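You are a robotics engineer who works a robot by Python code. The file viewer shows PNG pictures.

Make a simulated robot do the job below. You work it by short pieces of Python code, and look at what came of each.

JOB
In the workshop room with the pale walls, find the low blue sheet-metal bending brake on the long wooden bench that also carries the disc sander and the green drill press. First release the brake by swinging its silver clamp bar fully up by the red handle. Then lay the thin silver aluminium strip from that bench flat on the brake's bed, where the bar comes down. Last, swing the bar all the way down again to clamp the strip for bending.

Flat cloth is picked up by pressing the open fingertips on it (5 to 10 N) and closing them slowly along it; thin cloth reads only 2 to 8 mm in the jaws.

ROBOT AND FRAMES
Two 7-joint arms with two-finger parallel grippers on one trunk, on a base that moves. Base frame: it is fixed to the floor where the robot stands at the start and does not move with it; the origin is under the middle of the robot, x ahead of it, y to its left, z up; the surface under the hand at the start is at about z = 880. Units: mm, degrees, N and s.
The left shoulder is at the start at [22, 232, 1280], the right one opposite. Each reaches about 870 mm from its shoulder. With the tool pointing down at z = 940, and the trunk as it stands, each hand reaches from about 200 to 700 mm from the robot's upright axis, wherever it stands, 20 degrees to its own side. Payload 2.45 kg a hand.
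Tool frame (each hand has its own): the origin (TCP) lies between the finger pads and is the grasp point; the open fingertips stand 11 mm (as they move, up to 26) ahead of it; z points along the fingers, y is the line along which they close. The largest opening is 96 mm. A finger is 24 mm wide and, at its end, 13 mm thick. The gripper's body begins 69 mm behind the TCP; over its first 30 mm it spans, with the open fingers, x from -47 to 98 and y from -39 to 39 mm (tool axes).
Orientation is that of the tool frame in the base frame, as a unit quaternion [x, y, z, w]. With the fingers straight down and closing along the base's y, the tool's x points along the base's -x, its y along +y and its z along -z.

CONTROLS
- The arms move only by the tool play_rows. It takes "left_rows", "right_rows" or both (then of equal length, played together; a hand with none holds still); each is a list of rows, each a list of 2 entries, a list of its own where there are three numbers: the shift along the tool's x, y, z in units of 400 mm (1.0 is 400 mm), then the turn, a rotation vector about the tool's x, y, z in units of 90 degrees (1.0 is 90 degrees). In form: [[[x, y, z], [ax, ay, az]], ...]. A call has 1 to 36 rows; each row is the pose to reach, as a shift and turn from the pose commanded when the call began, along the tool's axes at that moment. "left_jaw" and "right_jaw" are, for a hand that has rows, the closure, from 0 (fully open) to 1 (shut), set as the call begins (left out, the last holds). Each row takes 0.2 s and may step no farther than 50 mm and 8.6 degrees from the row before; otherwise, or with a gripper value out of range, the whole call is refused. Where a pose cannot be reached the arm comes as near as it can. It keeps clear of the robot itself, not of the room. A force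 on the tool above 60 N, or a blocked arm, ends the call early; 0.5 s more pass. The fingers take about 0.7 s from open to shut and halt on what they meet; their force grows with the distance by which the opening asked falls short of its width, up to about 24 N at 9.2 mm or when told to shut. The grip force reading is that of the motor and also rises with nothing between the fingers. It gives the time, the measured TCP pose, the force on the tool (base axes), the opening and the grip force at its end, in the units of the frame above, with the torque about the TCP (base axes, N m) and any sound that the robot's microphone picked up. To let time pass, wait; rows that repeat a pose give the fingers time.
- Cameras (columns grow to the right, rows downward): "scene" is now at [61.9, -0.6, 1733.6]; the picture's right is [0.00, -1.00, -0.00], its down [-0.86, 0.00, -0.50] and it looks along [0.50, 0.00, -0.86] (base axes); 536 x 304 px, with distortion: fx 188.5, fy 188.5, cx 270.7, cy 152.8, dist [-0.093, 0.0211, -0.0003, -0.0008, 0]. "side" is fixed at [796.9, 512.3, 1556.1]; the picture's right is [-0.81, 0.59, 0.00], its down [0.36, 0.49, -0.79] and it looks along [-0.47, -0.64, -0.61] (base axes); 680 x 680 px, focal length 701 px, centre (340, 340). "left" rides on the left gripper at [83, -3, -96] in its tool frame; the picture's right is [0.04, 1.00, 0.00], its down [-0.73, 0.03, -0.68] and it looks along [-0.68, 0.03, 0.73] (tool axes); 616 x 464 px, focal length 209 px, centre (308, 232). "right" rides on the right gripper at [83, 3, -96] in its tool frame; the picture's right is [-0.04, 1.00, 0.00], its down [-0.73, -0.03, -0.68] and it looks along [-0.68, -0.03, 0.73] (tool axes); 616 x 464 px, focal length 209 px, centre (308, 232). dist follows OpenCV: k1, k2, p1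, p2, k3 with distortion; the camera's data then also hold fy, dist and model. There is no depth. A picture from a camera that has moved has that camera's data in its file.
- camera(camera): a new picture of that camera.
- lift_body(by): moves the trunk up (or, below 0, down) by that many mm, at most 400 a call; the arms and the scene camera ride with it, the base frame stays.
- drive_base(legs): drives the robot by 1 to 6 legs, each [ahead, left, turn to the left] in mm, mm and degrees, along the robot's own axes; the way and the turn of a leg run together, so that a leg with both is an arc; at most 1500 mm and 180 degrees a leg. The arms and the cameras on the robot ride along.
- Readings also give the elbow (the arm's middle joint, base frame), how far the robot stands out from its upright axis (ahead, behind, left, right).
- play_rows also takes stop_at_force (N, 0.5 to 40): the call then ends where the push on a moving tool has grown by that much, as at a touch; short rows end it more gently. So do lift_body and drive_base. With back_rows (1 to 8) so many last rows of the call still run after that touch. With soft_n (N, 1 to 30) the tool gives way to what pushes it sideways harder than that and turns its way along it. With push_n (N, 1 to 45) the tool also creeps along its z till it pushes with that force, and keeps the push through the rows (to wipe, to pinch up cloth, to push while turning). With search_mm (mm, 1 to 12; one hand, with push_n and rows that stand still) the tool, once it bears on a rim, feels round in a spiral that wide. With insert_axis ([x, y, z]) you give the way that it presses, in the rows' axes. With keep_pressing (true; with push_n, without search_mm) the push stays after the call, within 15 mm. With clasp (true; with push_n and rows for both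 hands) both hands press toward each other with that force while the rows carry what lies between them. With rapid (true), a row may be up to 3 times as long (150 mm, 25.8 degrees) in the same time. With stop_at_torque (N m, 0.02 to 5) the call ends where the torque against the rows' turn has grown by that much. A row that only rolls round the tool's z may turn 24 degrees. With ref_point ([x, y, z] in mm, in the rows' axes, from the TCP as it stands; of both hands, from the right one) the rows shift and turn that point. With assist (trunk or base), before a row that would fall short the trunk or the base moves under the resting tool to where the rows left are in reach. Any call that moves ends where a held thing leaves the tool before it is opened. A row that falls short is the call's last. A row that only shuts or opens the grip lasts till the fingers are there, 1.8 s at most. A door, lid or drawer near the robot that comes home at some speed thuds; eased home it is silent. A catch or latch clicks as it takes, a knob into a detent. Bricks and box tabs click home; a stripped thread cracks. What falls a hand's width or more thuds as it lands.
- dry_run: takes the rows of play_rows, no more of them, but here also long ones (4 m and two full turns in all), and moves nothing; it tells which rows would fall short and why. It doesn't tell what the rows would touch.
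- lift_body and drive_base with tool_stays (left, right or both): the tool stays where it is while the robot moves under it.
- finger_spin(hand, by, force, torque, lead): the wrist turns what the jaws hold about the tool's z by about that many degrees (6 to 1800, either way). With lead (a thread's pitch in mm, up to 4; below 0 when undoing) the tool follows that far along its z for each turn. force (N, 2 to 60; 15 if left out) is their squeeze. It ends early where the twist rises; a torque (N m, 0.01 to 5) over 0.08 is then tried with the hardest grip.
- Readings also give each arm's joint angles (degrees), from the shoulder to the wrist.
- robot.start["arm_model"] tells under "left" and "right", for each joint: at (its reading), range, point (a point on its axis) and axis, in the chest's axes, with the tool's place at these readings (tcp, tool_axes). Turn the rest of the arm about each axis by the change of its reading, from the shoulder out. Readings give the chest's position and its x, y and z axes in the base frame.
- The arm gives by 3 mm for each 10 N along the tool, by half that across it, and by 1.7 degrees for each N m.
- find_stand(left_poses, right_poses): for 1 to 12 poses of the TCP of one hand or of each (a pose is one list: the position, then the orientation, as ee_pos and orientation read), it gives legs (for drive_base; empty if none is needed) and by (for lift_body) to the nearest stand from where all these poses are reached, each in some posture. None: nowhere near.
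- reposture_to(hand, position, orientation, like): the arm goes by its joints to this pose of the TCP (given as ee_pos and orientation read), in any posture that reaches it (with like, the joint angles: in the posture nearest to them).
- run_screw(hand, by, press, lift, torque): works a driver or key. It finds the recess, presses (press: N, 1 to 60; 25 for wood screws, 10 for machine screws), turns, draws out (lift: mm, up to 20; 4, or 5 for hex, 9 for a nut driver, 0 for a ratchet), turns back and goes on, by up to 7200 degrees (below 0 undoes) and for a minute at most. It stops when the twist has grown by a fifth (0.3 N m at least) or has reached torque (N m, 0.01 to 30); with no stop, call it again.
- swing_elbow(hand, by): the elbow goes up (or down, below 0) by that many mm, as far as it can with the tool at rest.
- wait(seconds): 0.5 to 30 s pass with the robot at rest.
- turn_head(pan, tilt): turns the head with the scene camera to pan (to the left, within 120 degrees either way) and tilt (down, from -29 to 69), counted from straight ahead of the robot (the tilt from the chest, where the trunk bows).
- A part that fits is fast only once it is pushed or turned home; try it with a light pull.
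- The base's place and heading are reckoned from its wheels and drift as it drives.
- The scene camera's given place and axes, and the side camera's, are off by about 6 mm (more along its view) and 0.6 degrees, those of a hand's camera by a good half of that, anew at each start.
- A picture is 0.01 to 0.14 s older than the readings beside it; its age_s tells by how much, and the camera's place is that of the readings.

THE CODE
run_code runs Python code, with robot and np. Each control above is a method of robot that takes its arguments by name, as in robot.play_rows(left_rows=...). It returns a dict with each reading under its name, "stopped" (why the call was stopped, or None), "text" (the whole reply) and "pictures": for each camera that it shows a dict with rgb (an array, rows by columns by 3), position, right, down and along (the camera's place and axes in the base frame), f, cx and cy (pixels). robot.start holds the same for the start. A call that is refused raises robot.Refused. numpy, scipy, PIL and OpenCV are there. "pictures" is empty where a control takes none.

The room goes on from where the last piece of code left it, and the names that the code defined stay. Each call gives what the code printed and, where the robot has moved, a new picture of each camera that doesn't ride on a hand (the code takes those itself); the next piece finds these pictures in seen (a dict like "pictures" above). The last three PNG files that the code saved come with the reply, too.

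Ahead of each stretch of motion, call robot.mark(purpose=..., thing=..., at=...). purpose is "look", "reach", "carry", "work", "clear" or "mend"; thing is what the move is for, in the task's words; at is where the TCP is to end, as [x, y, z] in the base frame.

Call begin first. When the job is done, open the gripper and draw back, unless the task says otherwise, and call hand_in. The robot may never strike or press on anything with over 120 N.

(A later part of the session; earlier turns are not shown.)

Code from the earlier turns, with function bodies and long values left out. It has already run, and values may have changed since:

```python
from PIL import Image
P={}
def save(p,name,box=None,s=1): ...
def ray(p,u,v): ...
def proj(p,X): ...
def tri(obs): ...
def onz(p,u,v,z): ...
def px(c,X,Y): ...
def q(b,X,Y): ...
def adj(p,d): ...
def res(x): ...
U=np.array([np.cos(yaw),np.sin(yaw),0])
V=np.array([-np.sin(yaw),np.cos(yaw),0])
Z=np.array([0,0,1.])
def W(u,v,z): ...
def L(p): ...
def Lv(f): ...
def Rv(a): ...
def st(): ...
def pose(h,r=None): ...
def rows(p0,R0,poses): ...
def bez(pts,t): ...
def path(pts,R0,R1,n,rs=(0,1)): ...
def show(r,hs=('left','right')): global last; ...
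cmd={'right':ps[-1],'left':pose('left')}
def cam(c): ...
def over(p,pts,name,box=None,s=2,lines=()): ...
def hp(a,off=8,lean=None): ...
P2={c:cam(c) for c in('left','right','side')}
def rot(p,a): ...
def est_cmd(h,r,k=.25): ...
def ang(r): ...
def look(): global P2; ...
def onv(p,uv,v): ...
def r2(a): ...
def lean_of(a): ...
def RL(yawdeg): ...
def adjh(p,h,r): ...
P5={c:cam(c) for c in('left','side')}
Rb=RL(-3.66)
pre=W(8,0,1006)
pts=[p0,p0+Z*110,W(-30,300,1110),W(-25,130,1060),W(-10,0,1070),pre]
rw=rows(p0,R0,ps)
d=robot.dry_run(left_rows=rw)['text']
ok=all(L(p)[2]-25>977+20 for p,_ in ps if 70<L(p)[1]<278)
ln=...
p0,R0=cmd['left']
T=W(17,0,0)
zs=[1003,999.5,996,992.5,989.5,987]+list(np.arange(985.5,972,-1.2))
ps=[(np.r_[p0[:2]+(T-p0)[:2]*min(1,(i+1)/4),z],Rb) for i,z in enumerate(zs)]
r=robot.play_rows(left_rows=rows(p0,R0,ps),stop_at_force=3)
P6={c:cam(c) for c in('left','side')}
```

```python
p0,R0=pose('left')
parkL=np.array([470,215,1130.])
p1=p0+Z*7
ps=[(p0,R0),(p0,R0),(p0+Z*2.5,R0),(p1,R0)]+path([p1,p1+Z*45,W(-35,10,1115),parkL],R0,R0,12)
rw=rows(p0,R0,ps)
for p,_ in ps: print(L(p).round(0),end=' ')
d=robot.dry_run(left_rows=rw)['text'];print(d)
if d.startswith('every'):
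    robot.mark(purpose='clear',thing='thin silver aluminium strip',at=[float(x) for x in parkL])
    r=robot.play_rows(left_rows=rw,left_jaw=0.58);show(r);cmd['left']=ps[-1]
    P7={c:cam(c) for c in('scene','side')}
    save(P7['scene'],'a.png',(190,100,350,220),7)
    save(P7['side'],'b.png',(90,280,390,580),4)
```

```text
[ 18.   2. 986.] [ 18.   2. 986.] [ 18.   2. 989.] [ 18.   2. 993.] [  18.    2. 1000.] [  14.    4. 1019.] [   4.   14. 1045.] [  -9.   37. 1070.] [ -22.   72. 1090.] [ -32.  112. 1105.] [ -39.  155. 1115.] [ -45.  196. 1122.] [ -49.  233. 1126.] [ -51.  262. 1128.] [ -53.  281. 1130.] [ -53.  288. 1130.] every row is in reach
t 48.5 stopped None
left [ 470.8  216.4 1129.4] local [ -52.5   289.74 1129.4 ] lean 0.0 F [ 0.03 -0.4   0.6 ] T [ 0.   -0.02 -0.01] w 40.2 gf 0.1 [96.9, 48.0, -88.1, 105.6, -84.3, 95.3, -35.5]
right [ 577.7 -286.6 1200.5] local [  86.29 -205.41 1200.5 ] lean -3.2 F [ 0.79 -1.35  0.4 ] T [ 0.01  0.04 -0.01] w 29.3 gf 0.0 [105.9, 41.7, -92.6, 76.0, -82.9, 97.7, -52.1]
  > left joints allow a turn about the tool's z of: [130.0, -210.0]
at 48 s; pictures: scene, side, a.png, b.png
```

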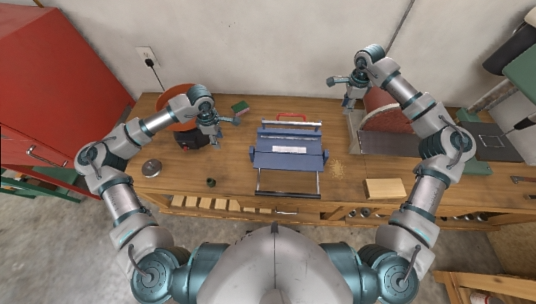

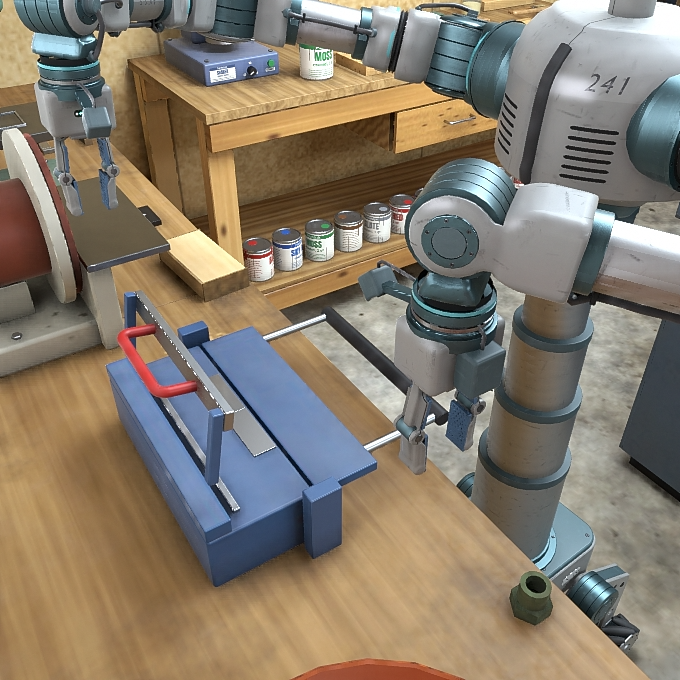

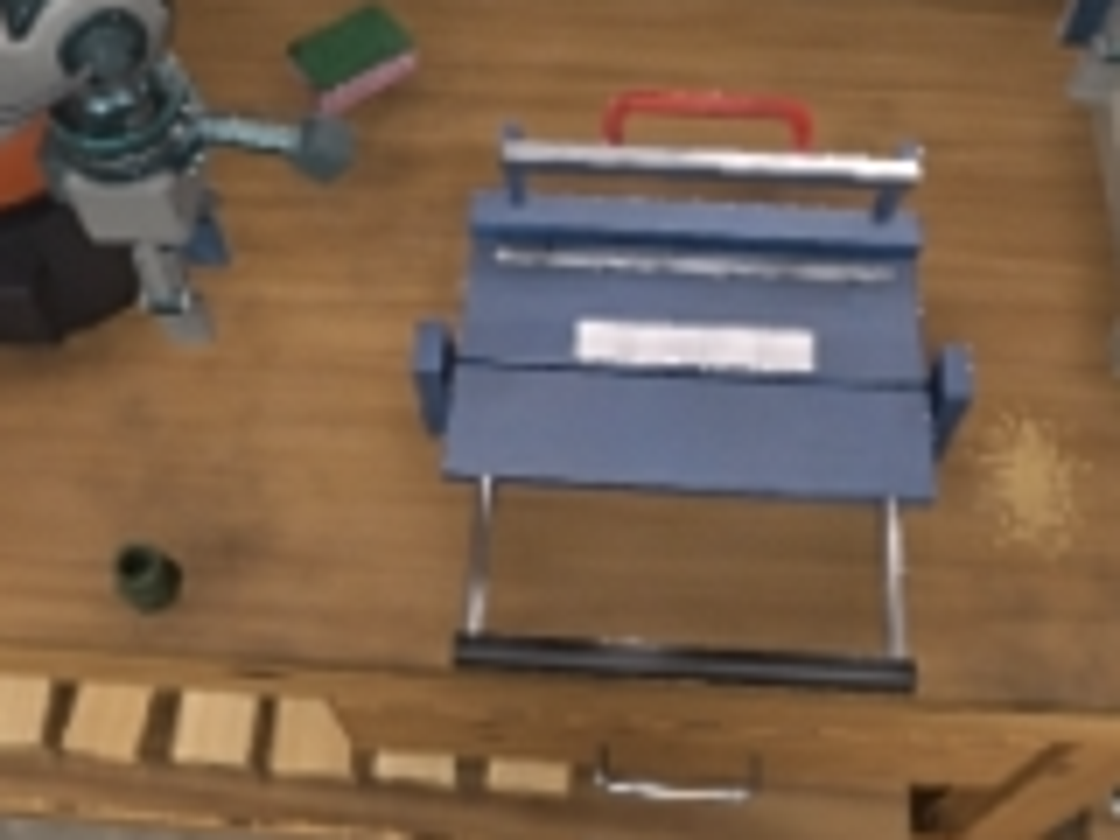

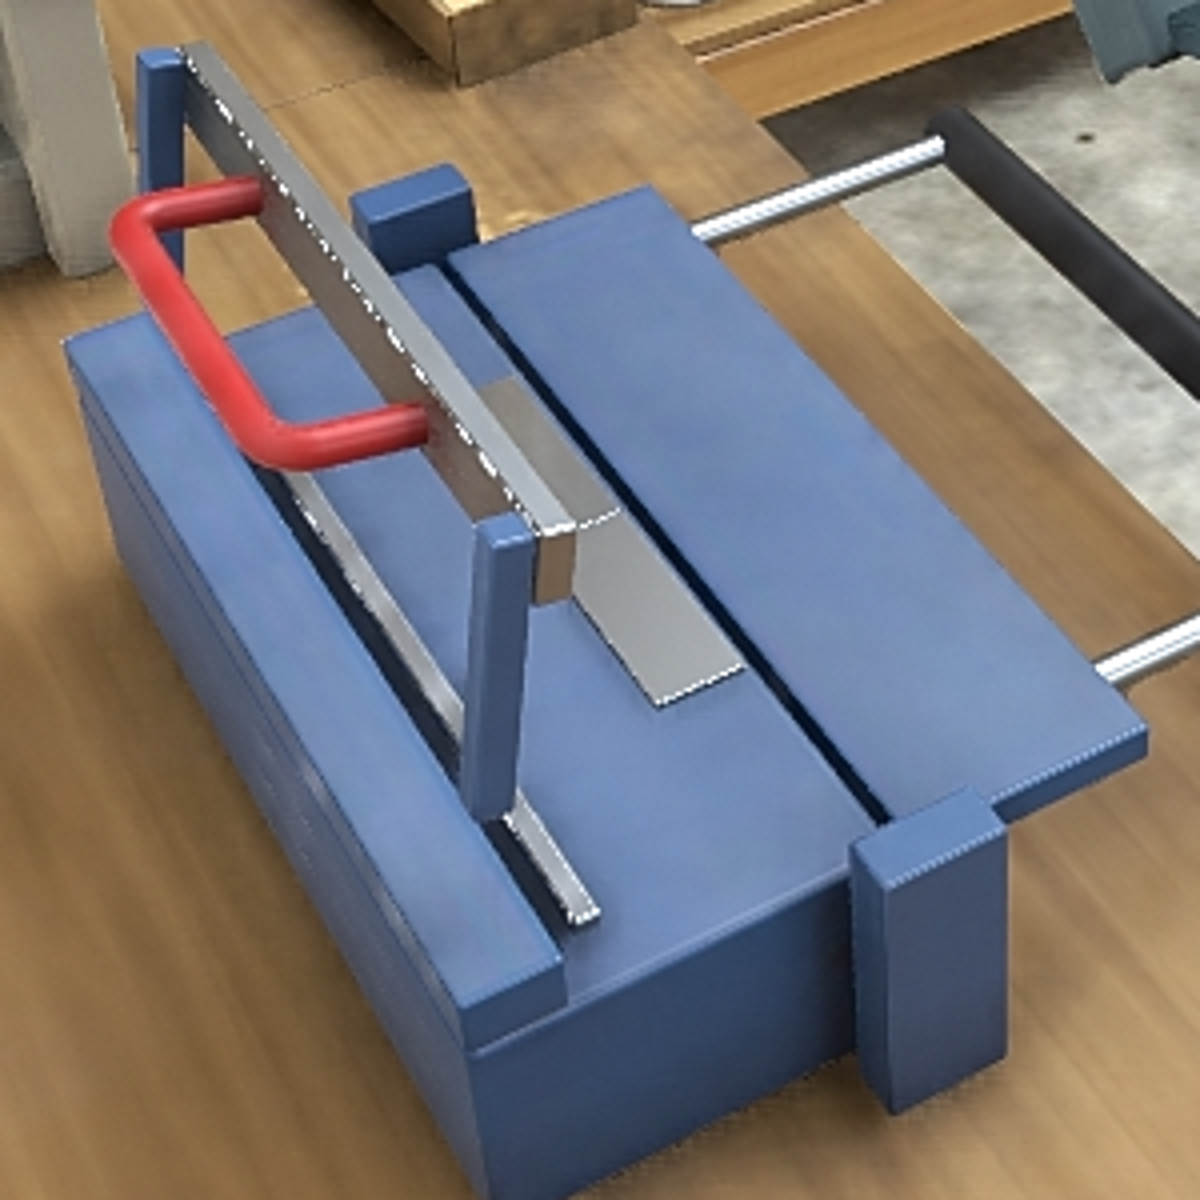

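```python
H0=W(18.3,-1,1013.8);hinge=W(115.6,-1,991.6)
def lean_of(a): return float(np.interp(a,[-6,55,80],[-24,-3,0]))
p0,R0=cmd['right']
tp,tR=hp(80)
ps=path([p0,p0+V*90+U*20,tp+Z*105,tp+Z*100,tp+Z*60,tp],R0,tR,15,rs=(0,.7))
for p,_ in ps: print(L(p).round(0),end=' ')
rw=rows(p0,R0,ps)
d=robot.dry_run(right_rows=rw)['text'];print(d)
if d.startswith('every'):
    robot.mark(purpose='reach',thing='red handle of the clamp bar',at=[float(x) for x in tp])
    r=robot.play_rows(right_rows=rw);show(r,['right']);cmd['right']=ps[-1]
    save(cam('right'),'a.png',None,2)
    if not r['stopped'] and np.linalg.norm(r['right_wrist_force'])<4 and np.linalg.norm(pose('right')[0]-tp)<4:
        r=robot.play_rows(right_rows=[[[0,0,0],[0,0,0]]],right_jaw=1.0);show(r,['right'])
        save(cam('right'),'b.png',None,2)
```

```text
[  86. -201. 1200.] [  88. -191. 1200.] [  91. -176. 1200.] [  95. -156. 1200.] [  99. -132. 1201.] [ 104. -106. 1201.] [ 109.  -79. 1200.] [ 113.  -51. 1198.] [ 117.  -24. 1191.] [ 120.   -6. 1173.] [ 120.   -2. 1149.] [ 121.   -1. 1129.] [ 121.   -1. 1113.] [ 121.   -1. 1103.] [ 121.   -1. 1099.] every row is in reach
t 52.5 stopped None
right [ 624.4  -84.8 1099.2] local [ 120.01   -1.04 1099.2 ] lean 0.9 F [ 0.24 -0.69 -0.4 ] T [-0.    0.02  0.04] w 29.3 gf 0.1 [95.1, 11.5, -93.7, 52.8, -84.4, 91.2, -45.4]
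  > right joints allow a turn about the tool's z of: [220.0, -120.0]
t 53.3 stopped None
right [ 626.4  -84.6 1097.8] local [ 121.99   -0.71 1097.8 ] lean 0.9 F [ 3.25  0.91 -0.6 ] T [ 0.04  0.   -0.25] w 11.7 gf 24.4 [95.1, 11.4, -93.7, 52.6, -84.4, 91.2, -45.0]
  > right joints allow a turn about the tool's z of: [220.0, -120.0]
at 53 s; pictures: scene, side, a.png, b.png
```

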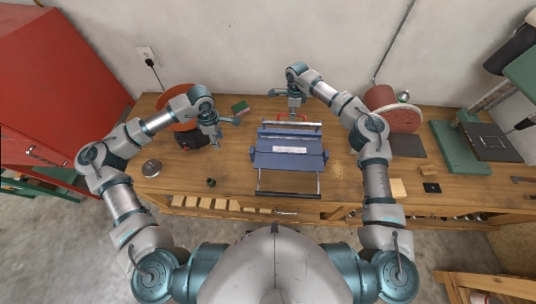

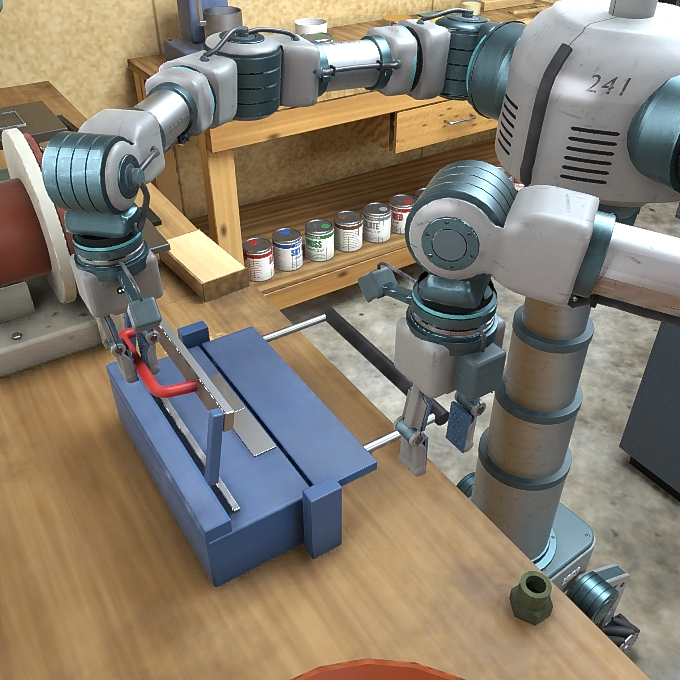

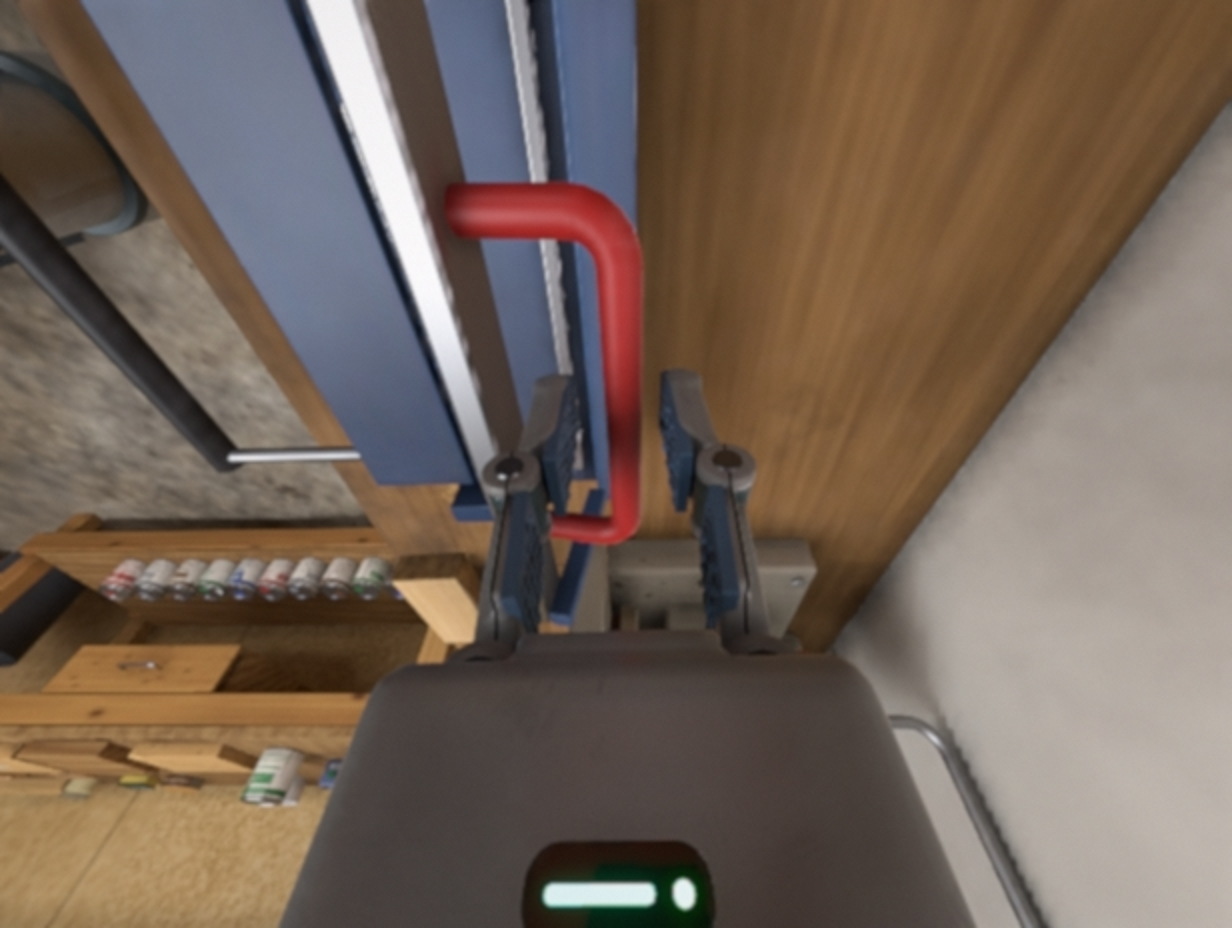

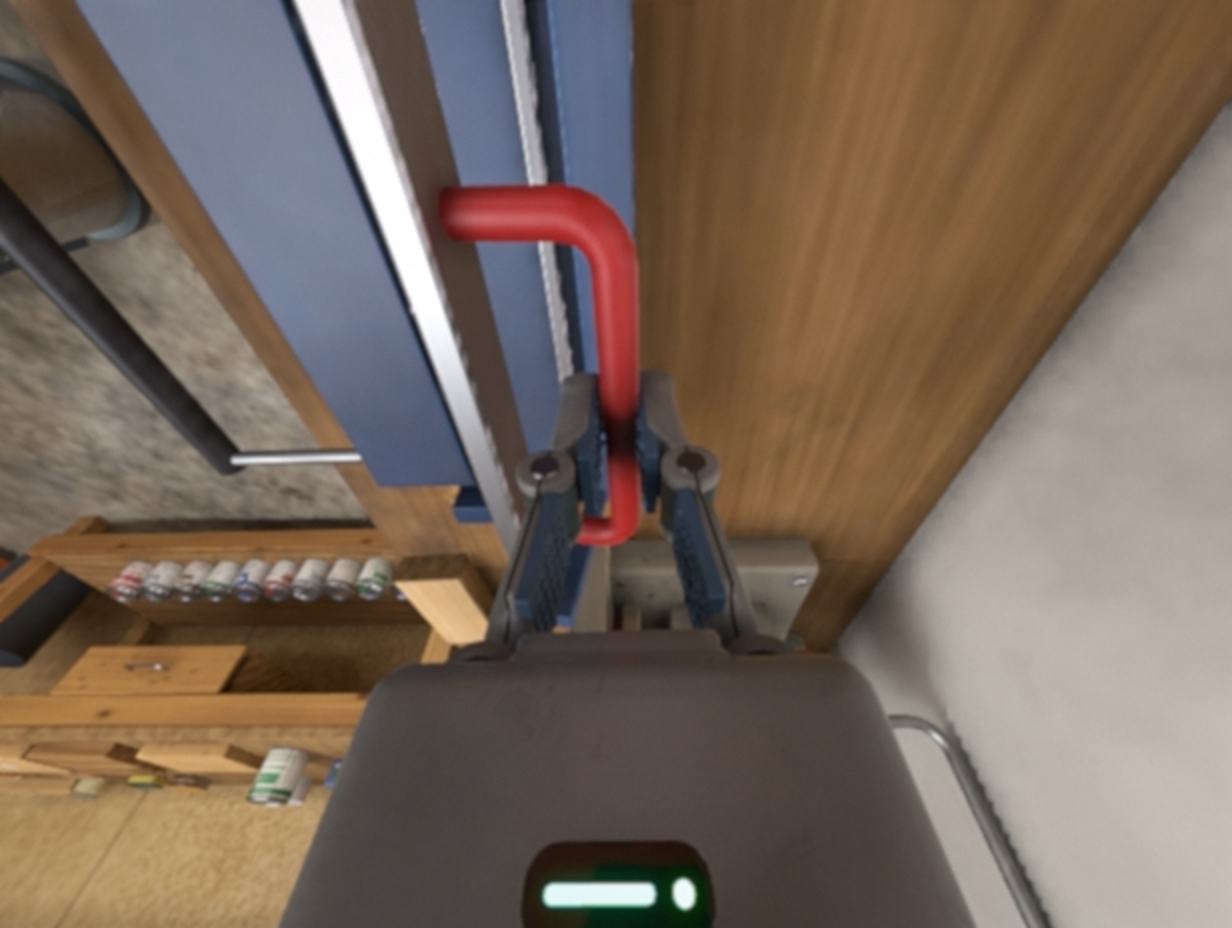

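```python
p0,R0=cmd['right']
def tang(a):
    d=hp(a-.5,lean=0)[0]-hp(a+.5,lean=0)[0];return d/np.linalg.norm(d)
ps=[]
for i,a in enumerate(np.linspace(79,0,29)):
    p,R=hp(a,off=7);ps.append((p+tang(a)*min(6,1.5*(i+1)),R))
p,R=hp(0,off=7)
ps+=[(p+tang(0)*s_,R) for s_ in(8.5,11,13,15,17,19,21)]
robot.mark(purpose='work',thing='swing the clamp bar all the way down onto the strip',at=[float(x) for x in p])
r=robot.play_rows(right_rows=rows(p0,R0,ps),stop_at_force=36);show(r,['right'])
if not r['stopped']: cmd['right']=ps[-1]
print('cmd',L(ps[-1][0]))
look()
a=Image.fromarray(P['side']['rgb']).crop((230,425,320,505)).resize((720,640),Image.BICUBIC)
b=Image.fromarray(P2['side']['rgb']).crop((230,425,320,505)).resize((720,640),Image.BICUBIC)
Image.fromarray(np.hstack([a,b])).save('c.png')
```

```text
t 61.4 stopped stopped in row 36 (right hand): the force on the tool changed by as much as was asked; the commanded pose now lies on the row's line, as far along as the tool got
right [ 521.7  -79.2 1016.4] local [  17.16   -2.01 1016.4 ] lean -22.3 F [0.99 0.16 0.9 ] T [-0.02  0.04 -0.03] w 11.2 gf 24.2 [92.3, 28.3, -103.5, 105.0, -114.8, 74.6, -3.6]
  > right joints allow a turn about the tool's z of: [220.0, -170.0]
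  > heard: thud
  > stopped in row 36 (right hand): the force on the tool changed by as much as was asked; the commanded pose now lies on the row's line, as far along as the tool got
cmd [ 11.01  -1.   999.82]
(np.float64(-2.515089374233154), np.float64(96.969168750359), np.float64(99.80045090078494))
at 61 s; pictures: scene, side, a.png, b.png, c.png
```

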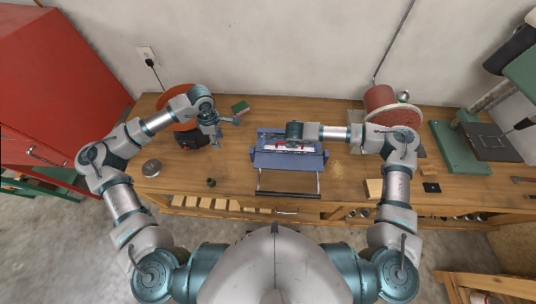

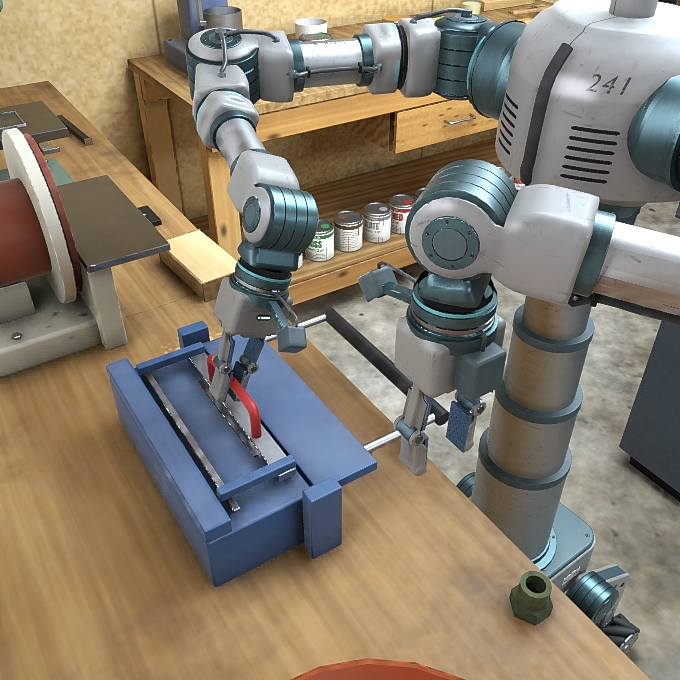

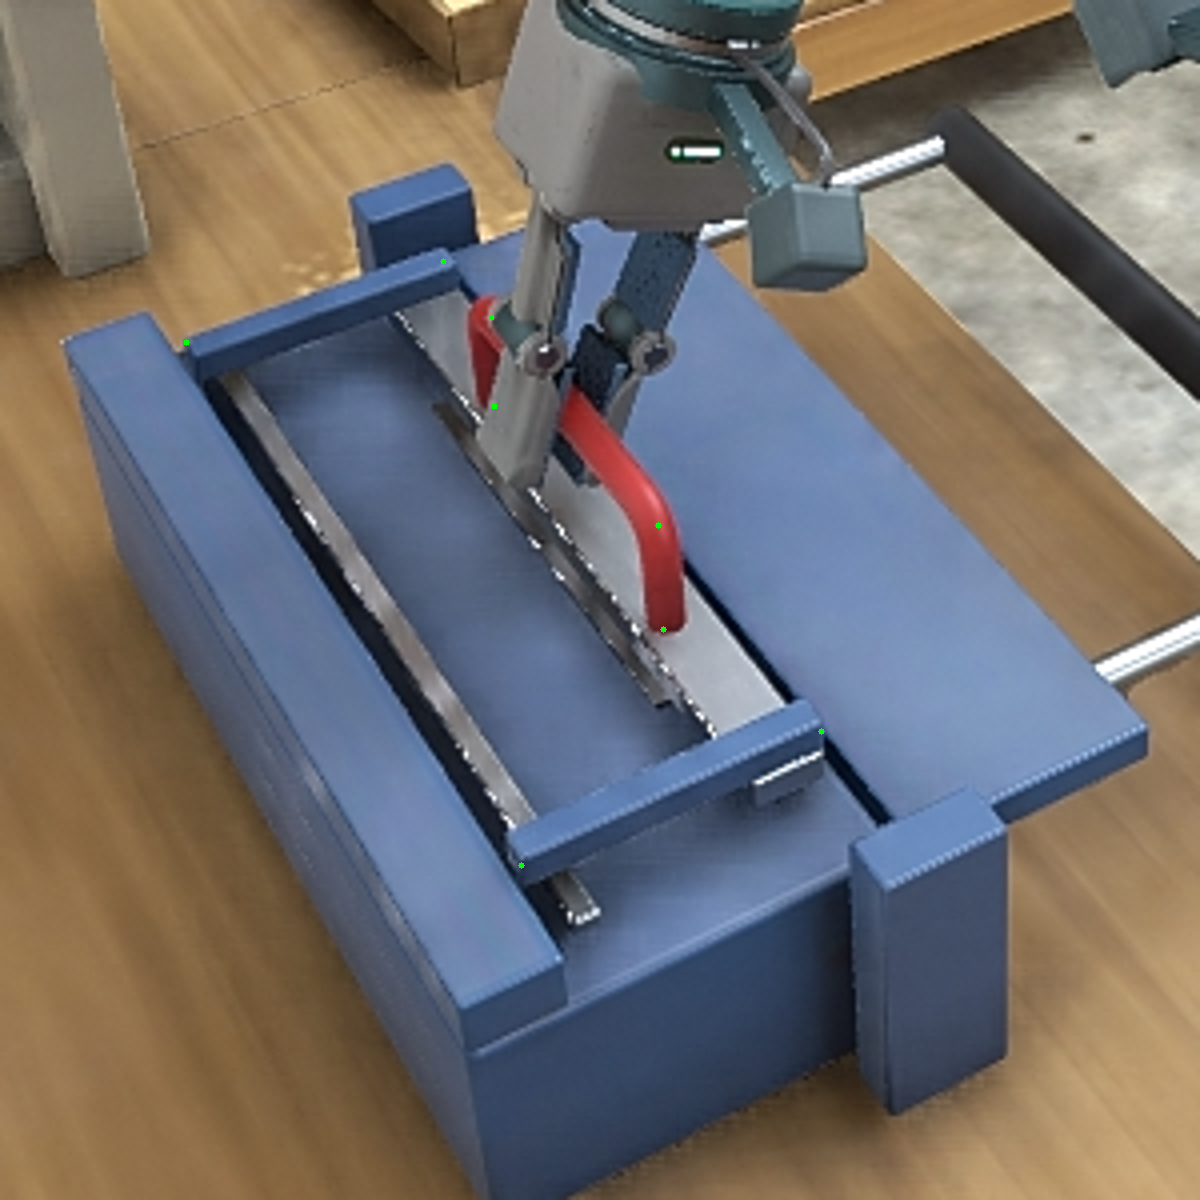

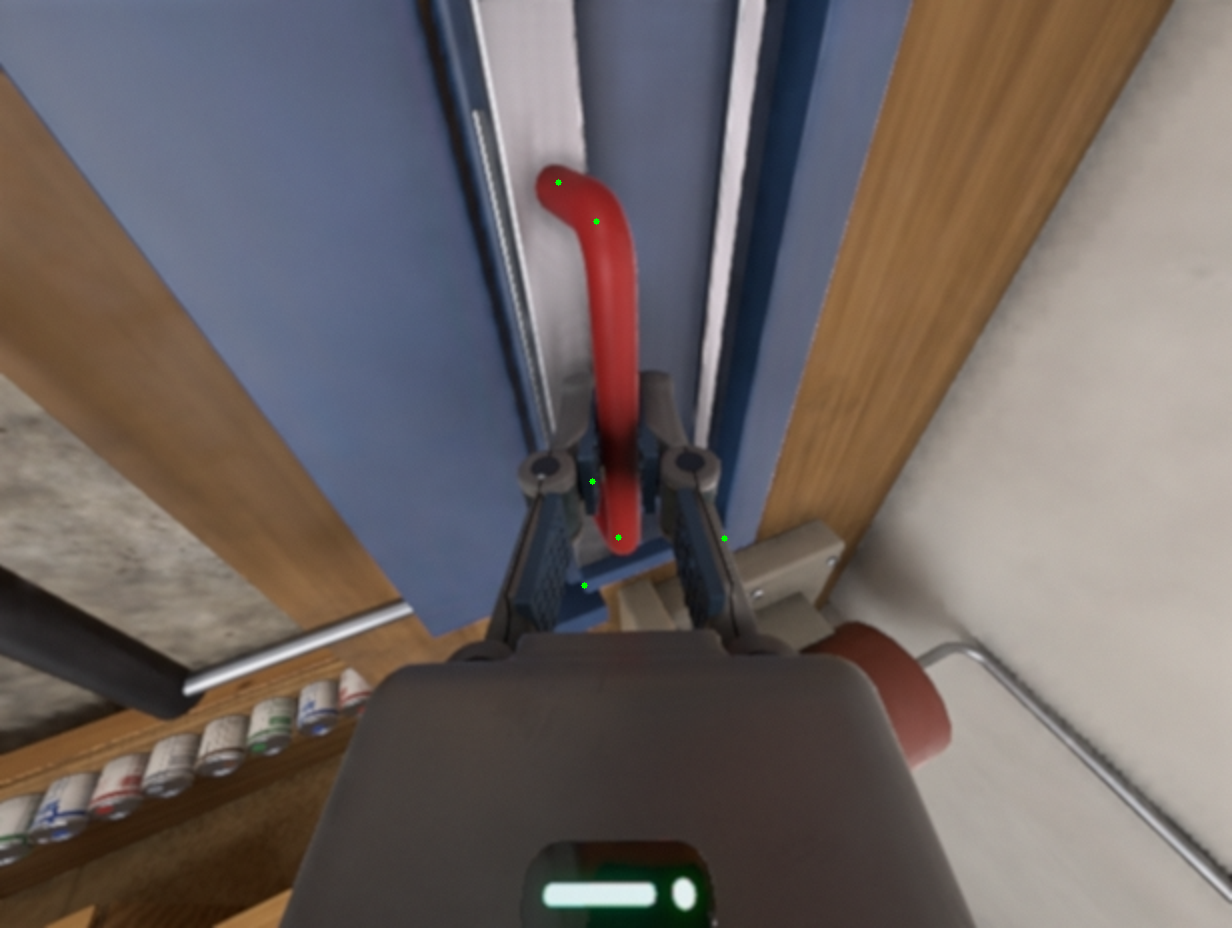

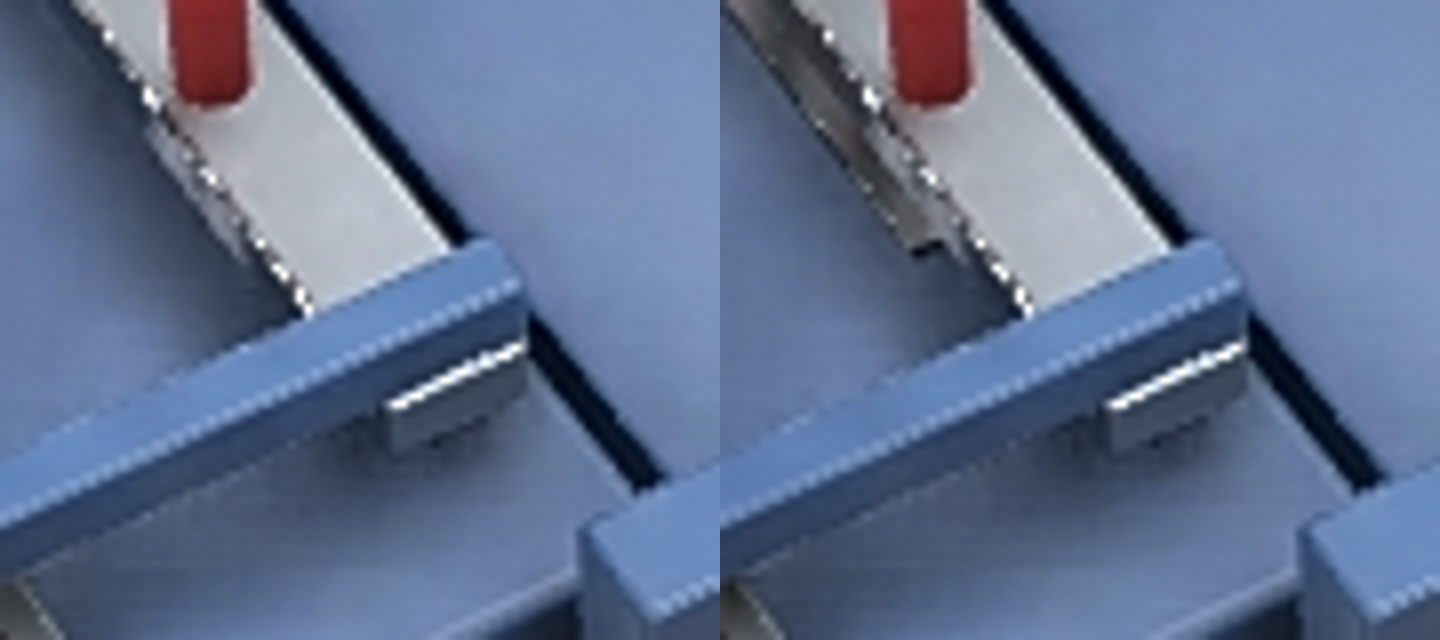

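```python
p0,R0=pose('right')
end=np.array([455,-170,1160.])
up=-R0.apply([0,0,1])
ps=[(p0,R0),(p0,R0)]+path([p0,p0+up*90,end],R0,R0,9)
rw=rows(p0,R0,ps)
d=robot.dry_run(right_rows=rw)['text'];print(d)
if d.startswith('every'):
    robot.mark(purpose='clear',thing='red handle of the clamp bar',at=[float(x) for x in end])
    r=robot.play_rows(right_rows=rw,right_jaw=0.0);show(r)
    P8={c:cam(c) for c in('scene','side','right')}
    a=Image.fromarray(P['side']['rgb']).crop((150,330,330,530)).resize((720,800),Image.BICUBIC)
    b=Image.fromarray(P8['side']['rgb']).crop((150,330,330,530)).resize((720,800),Image.BICUBIC)
    Image.fromarray(np.hstack([a,b])).save('a.png')
    a=Image.fromarray(P['scene']['rgb']).crop((100,70,450,230)).resize((1400,640),Image.BICUBIC)
    b=Image.fromarray(P8['scene']['rgb']).crop((100,70,450,230)).resize((1400,640),Image.BICUBIC)
    Image.fromarray(np.vstack([a,b])).save('b.png')
```

```text
every row is in reach
t 65.3 stopped None
left [ 470.6  216.4 1129.6] local [ -52.7   289.73 1129.6 ] lean 0.0 F [-0.11  0.09  0.  ] T [-0.    0.01  0.02] w 40.2 gf 0.1 [96.8, 47.9, -88.1, 105.5, -84.4, 95.2, -35.5]
right [ 454.8 -169.9 1160.3] local [ -43.81  -96.79 1160.3 ] lean -22.5 F [-0.62  0.36 -0.3 ] T [-0.01 -0.04  0.  ] w 96.1 gf 0.1 [107.3, 47.6, -95.2, 124.1, -99.0, 85.7, -9.2]
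  > right joints allow a turn about the tool's z of: [180.0, -160.0]
at 65 s; pictures: scene, side, a.png, b.png
```

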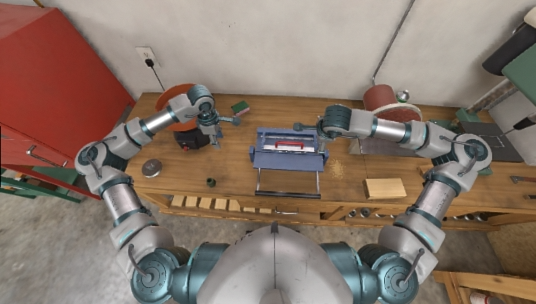

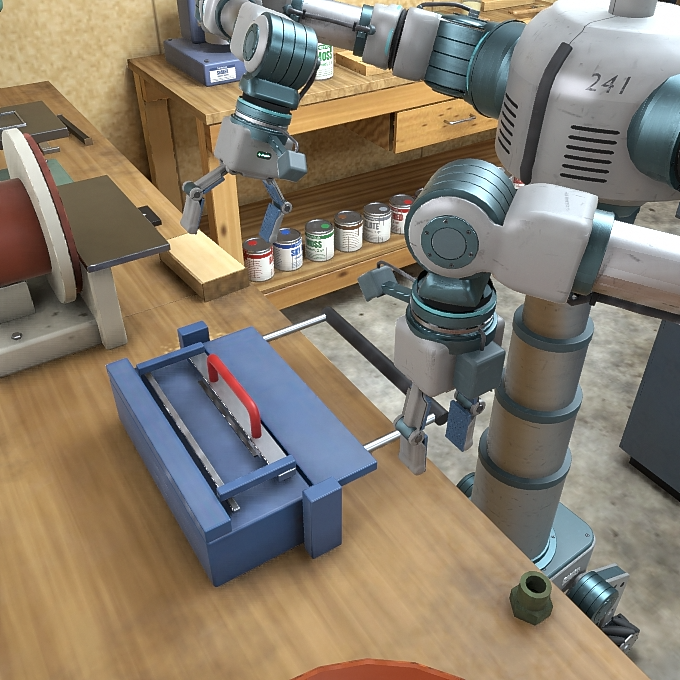

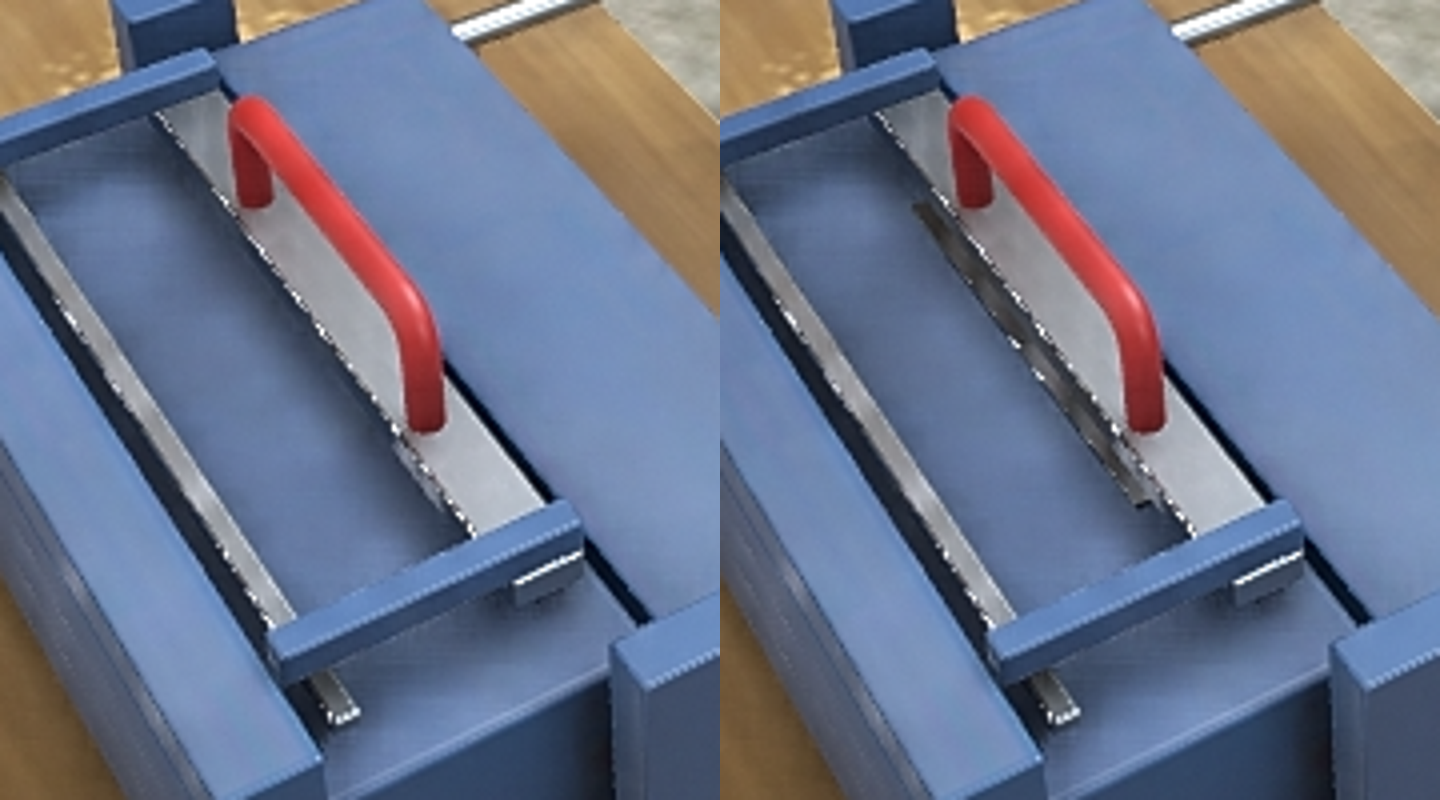

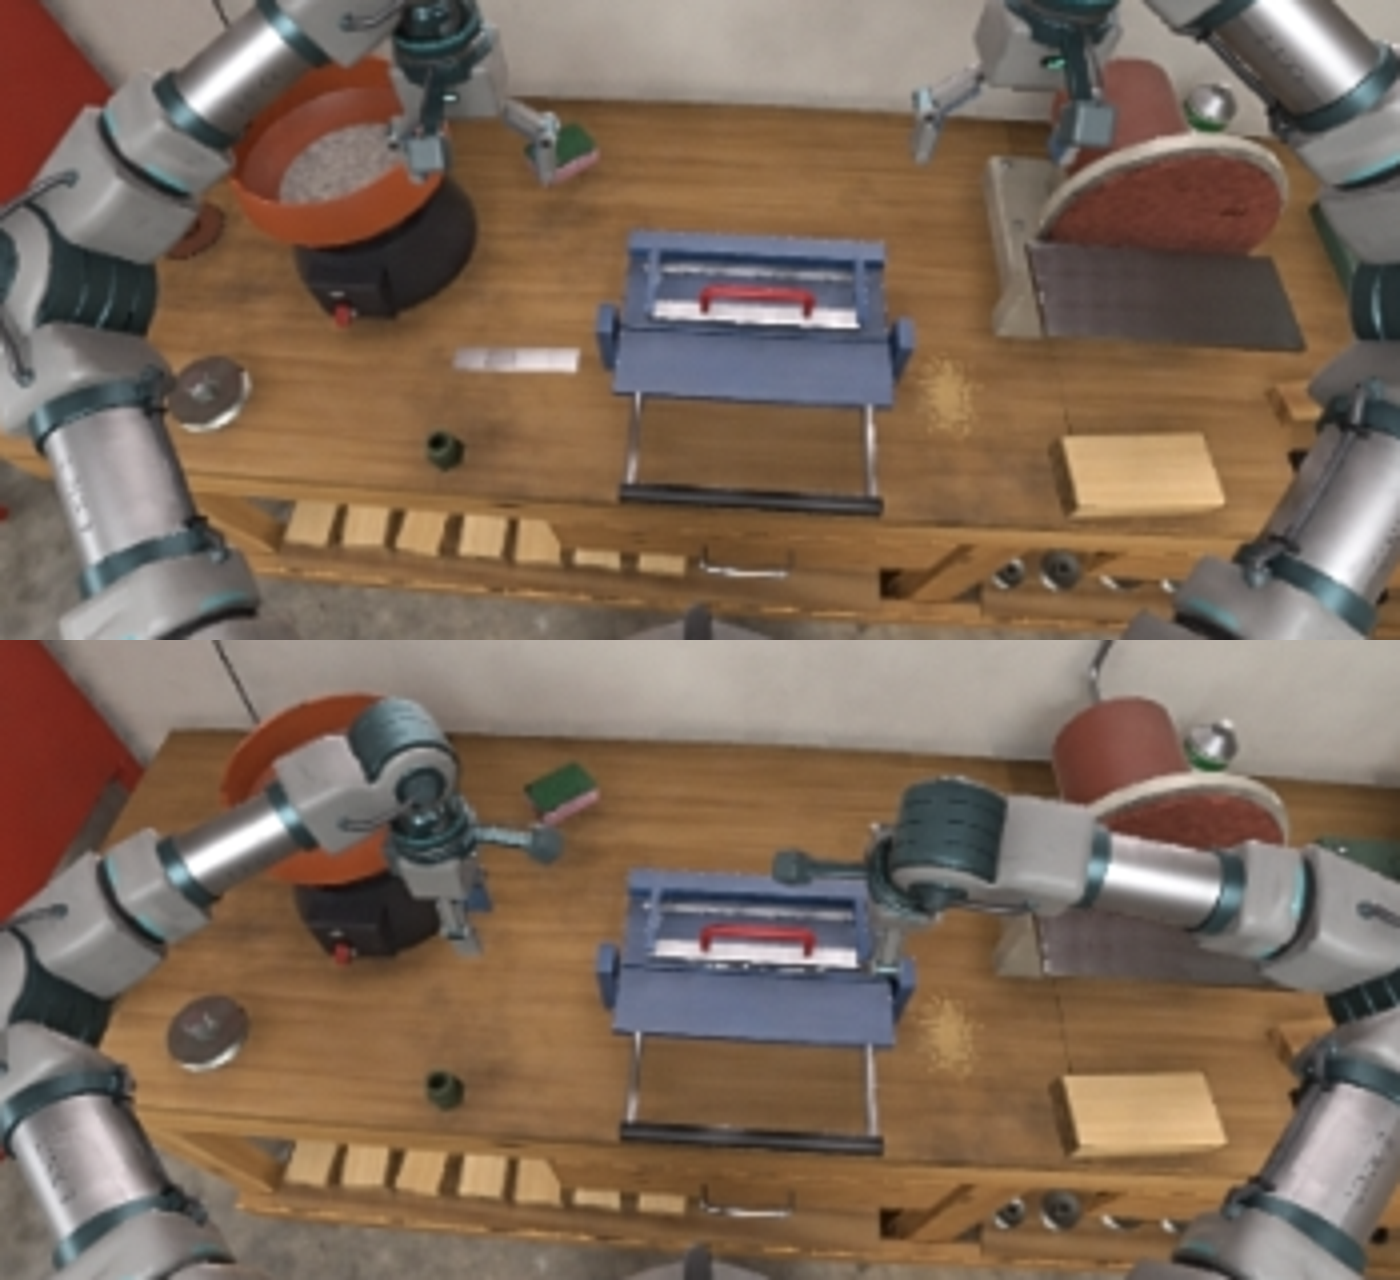

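Request:
hand_in()

```text
Handed in.
```

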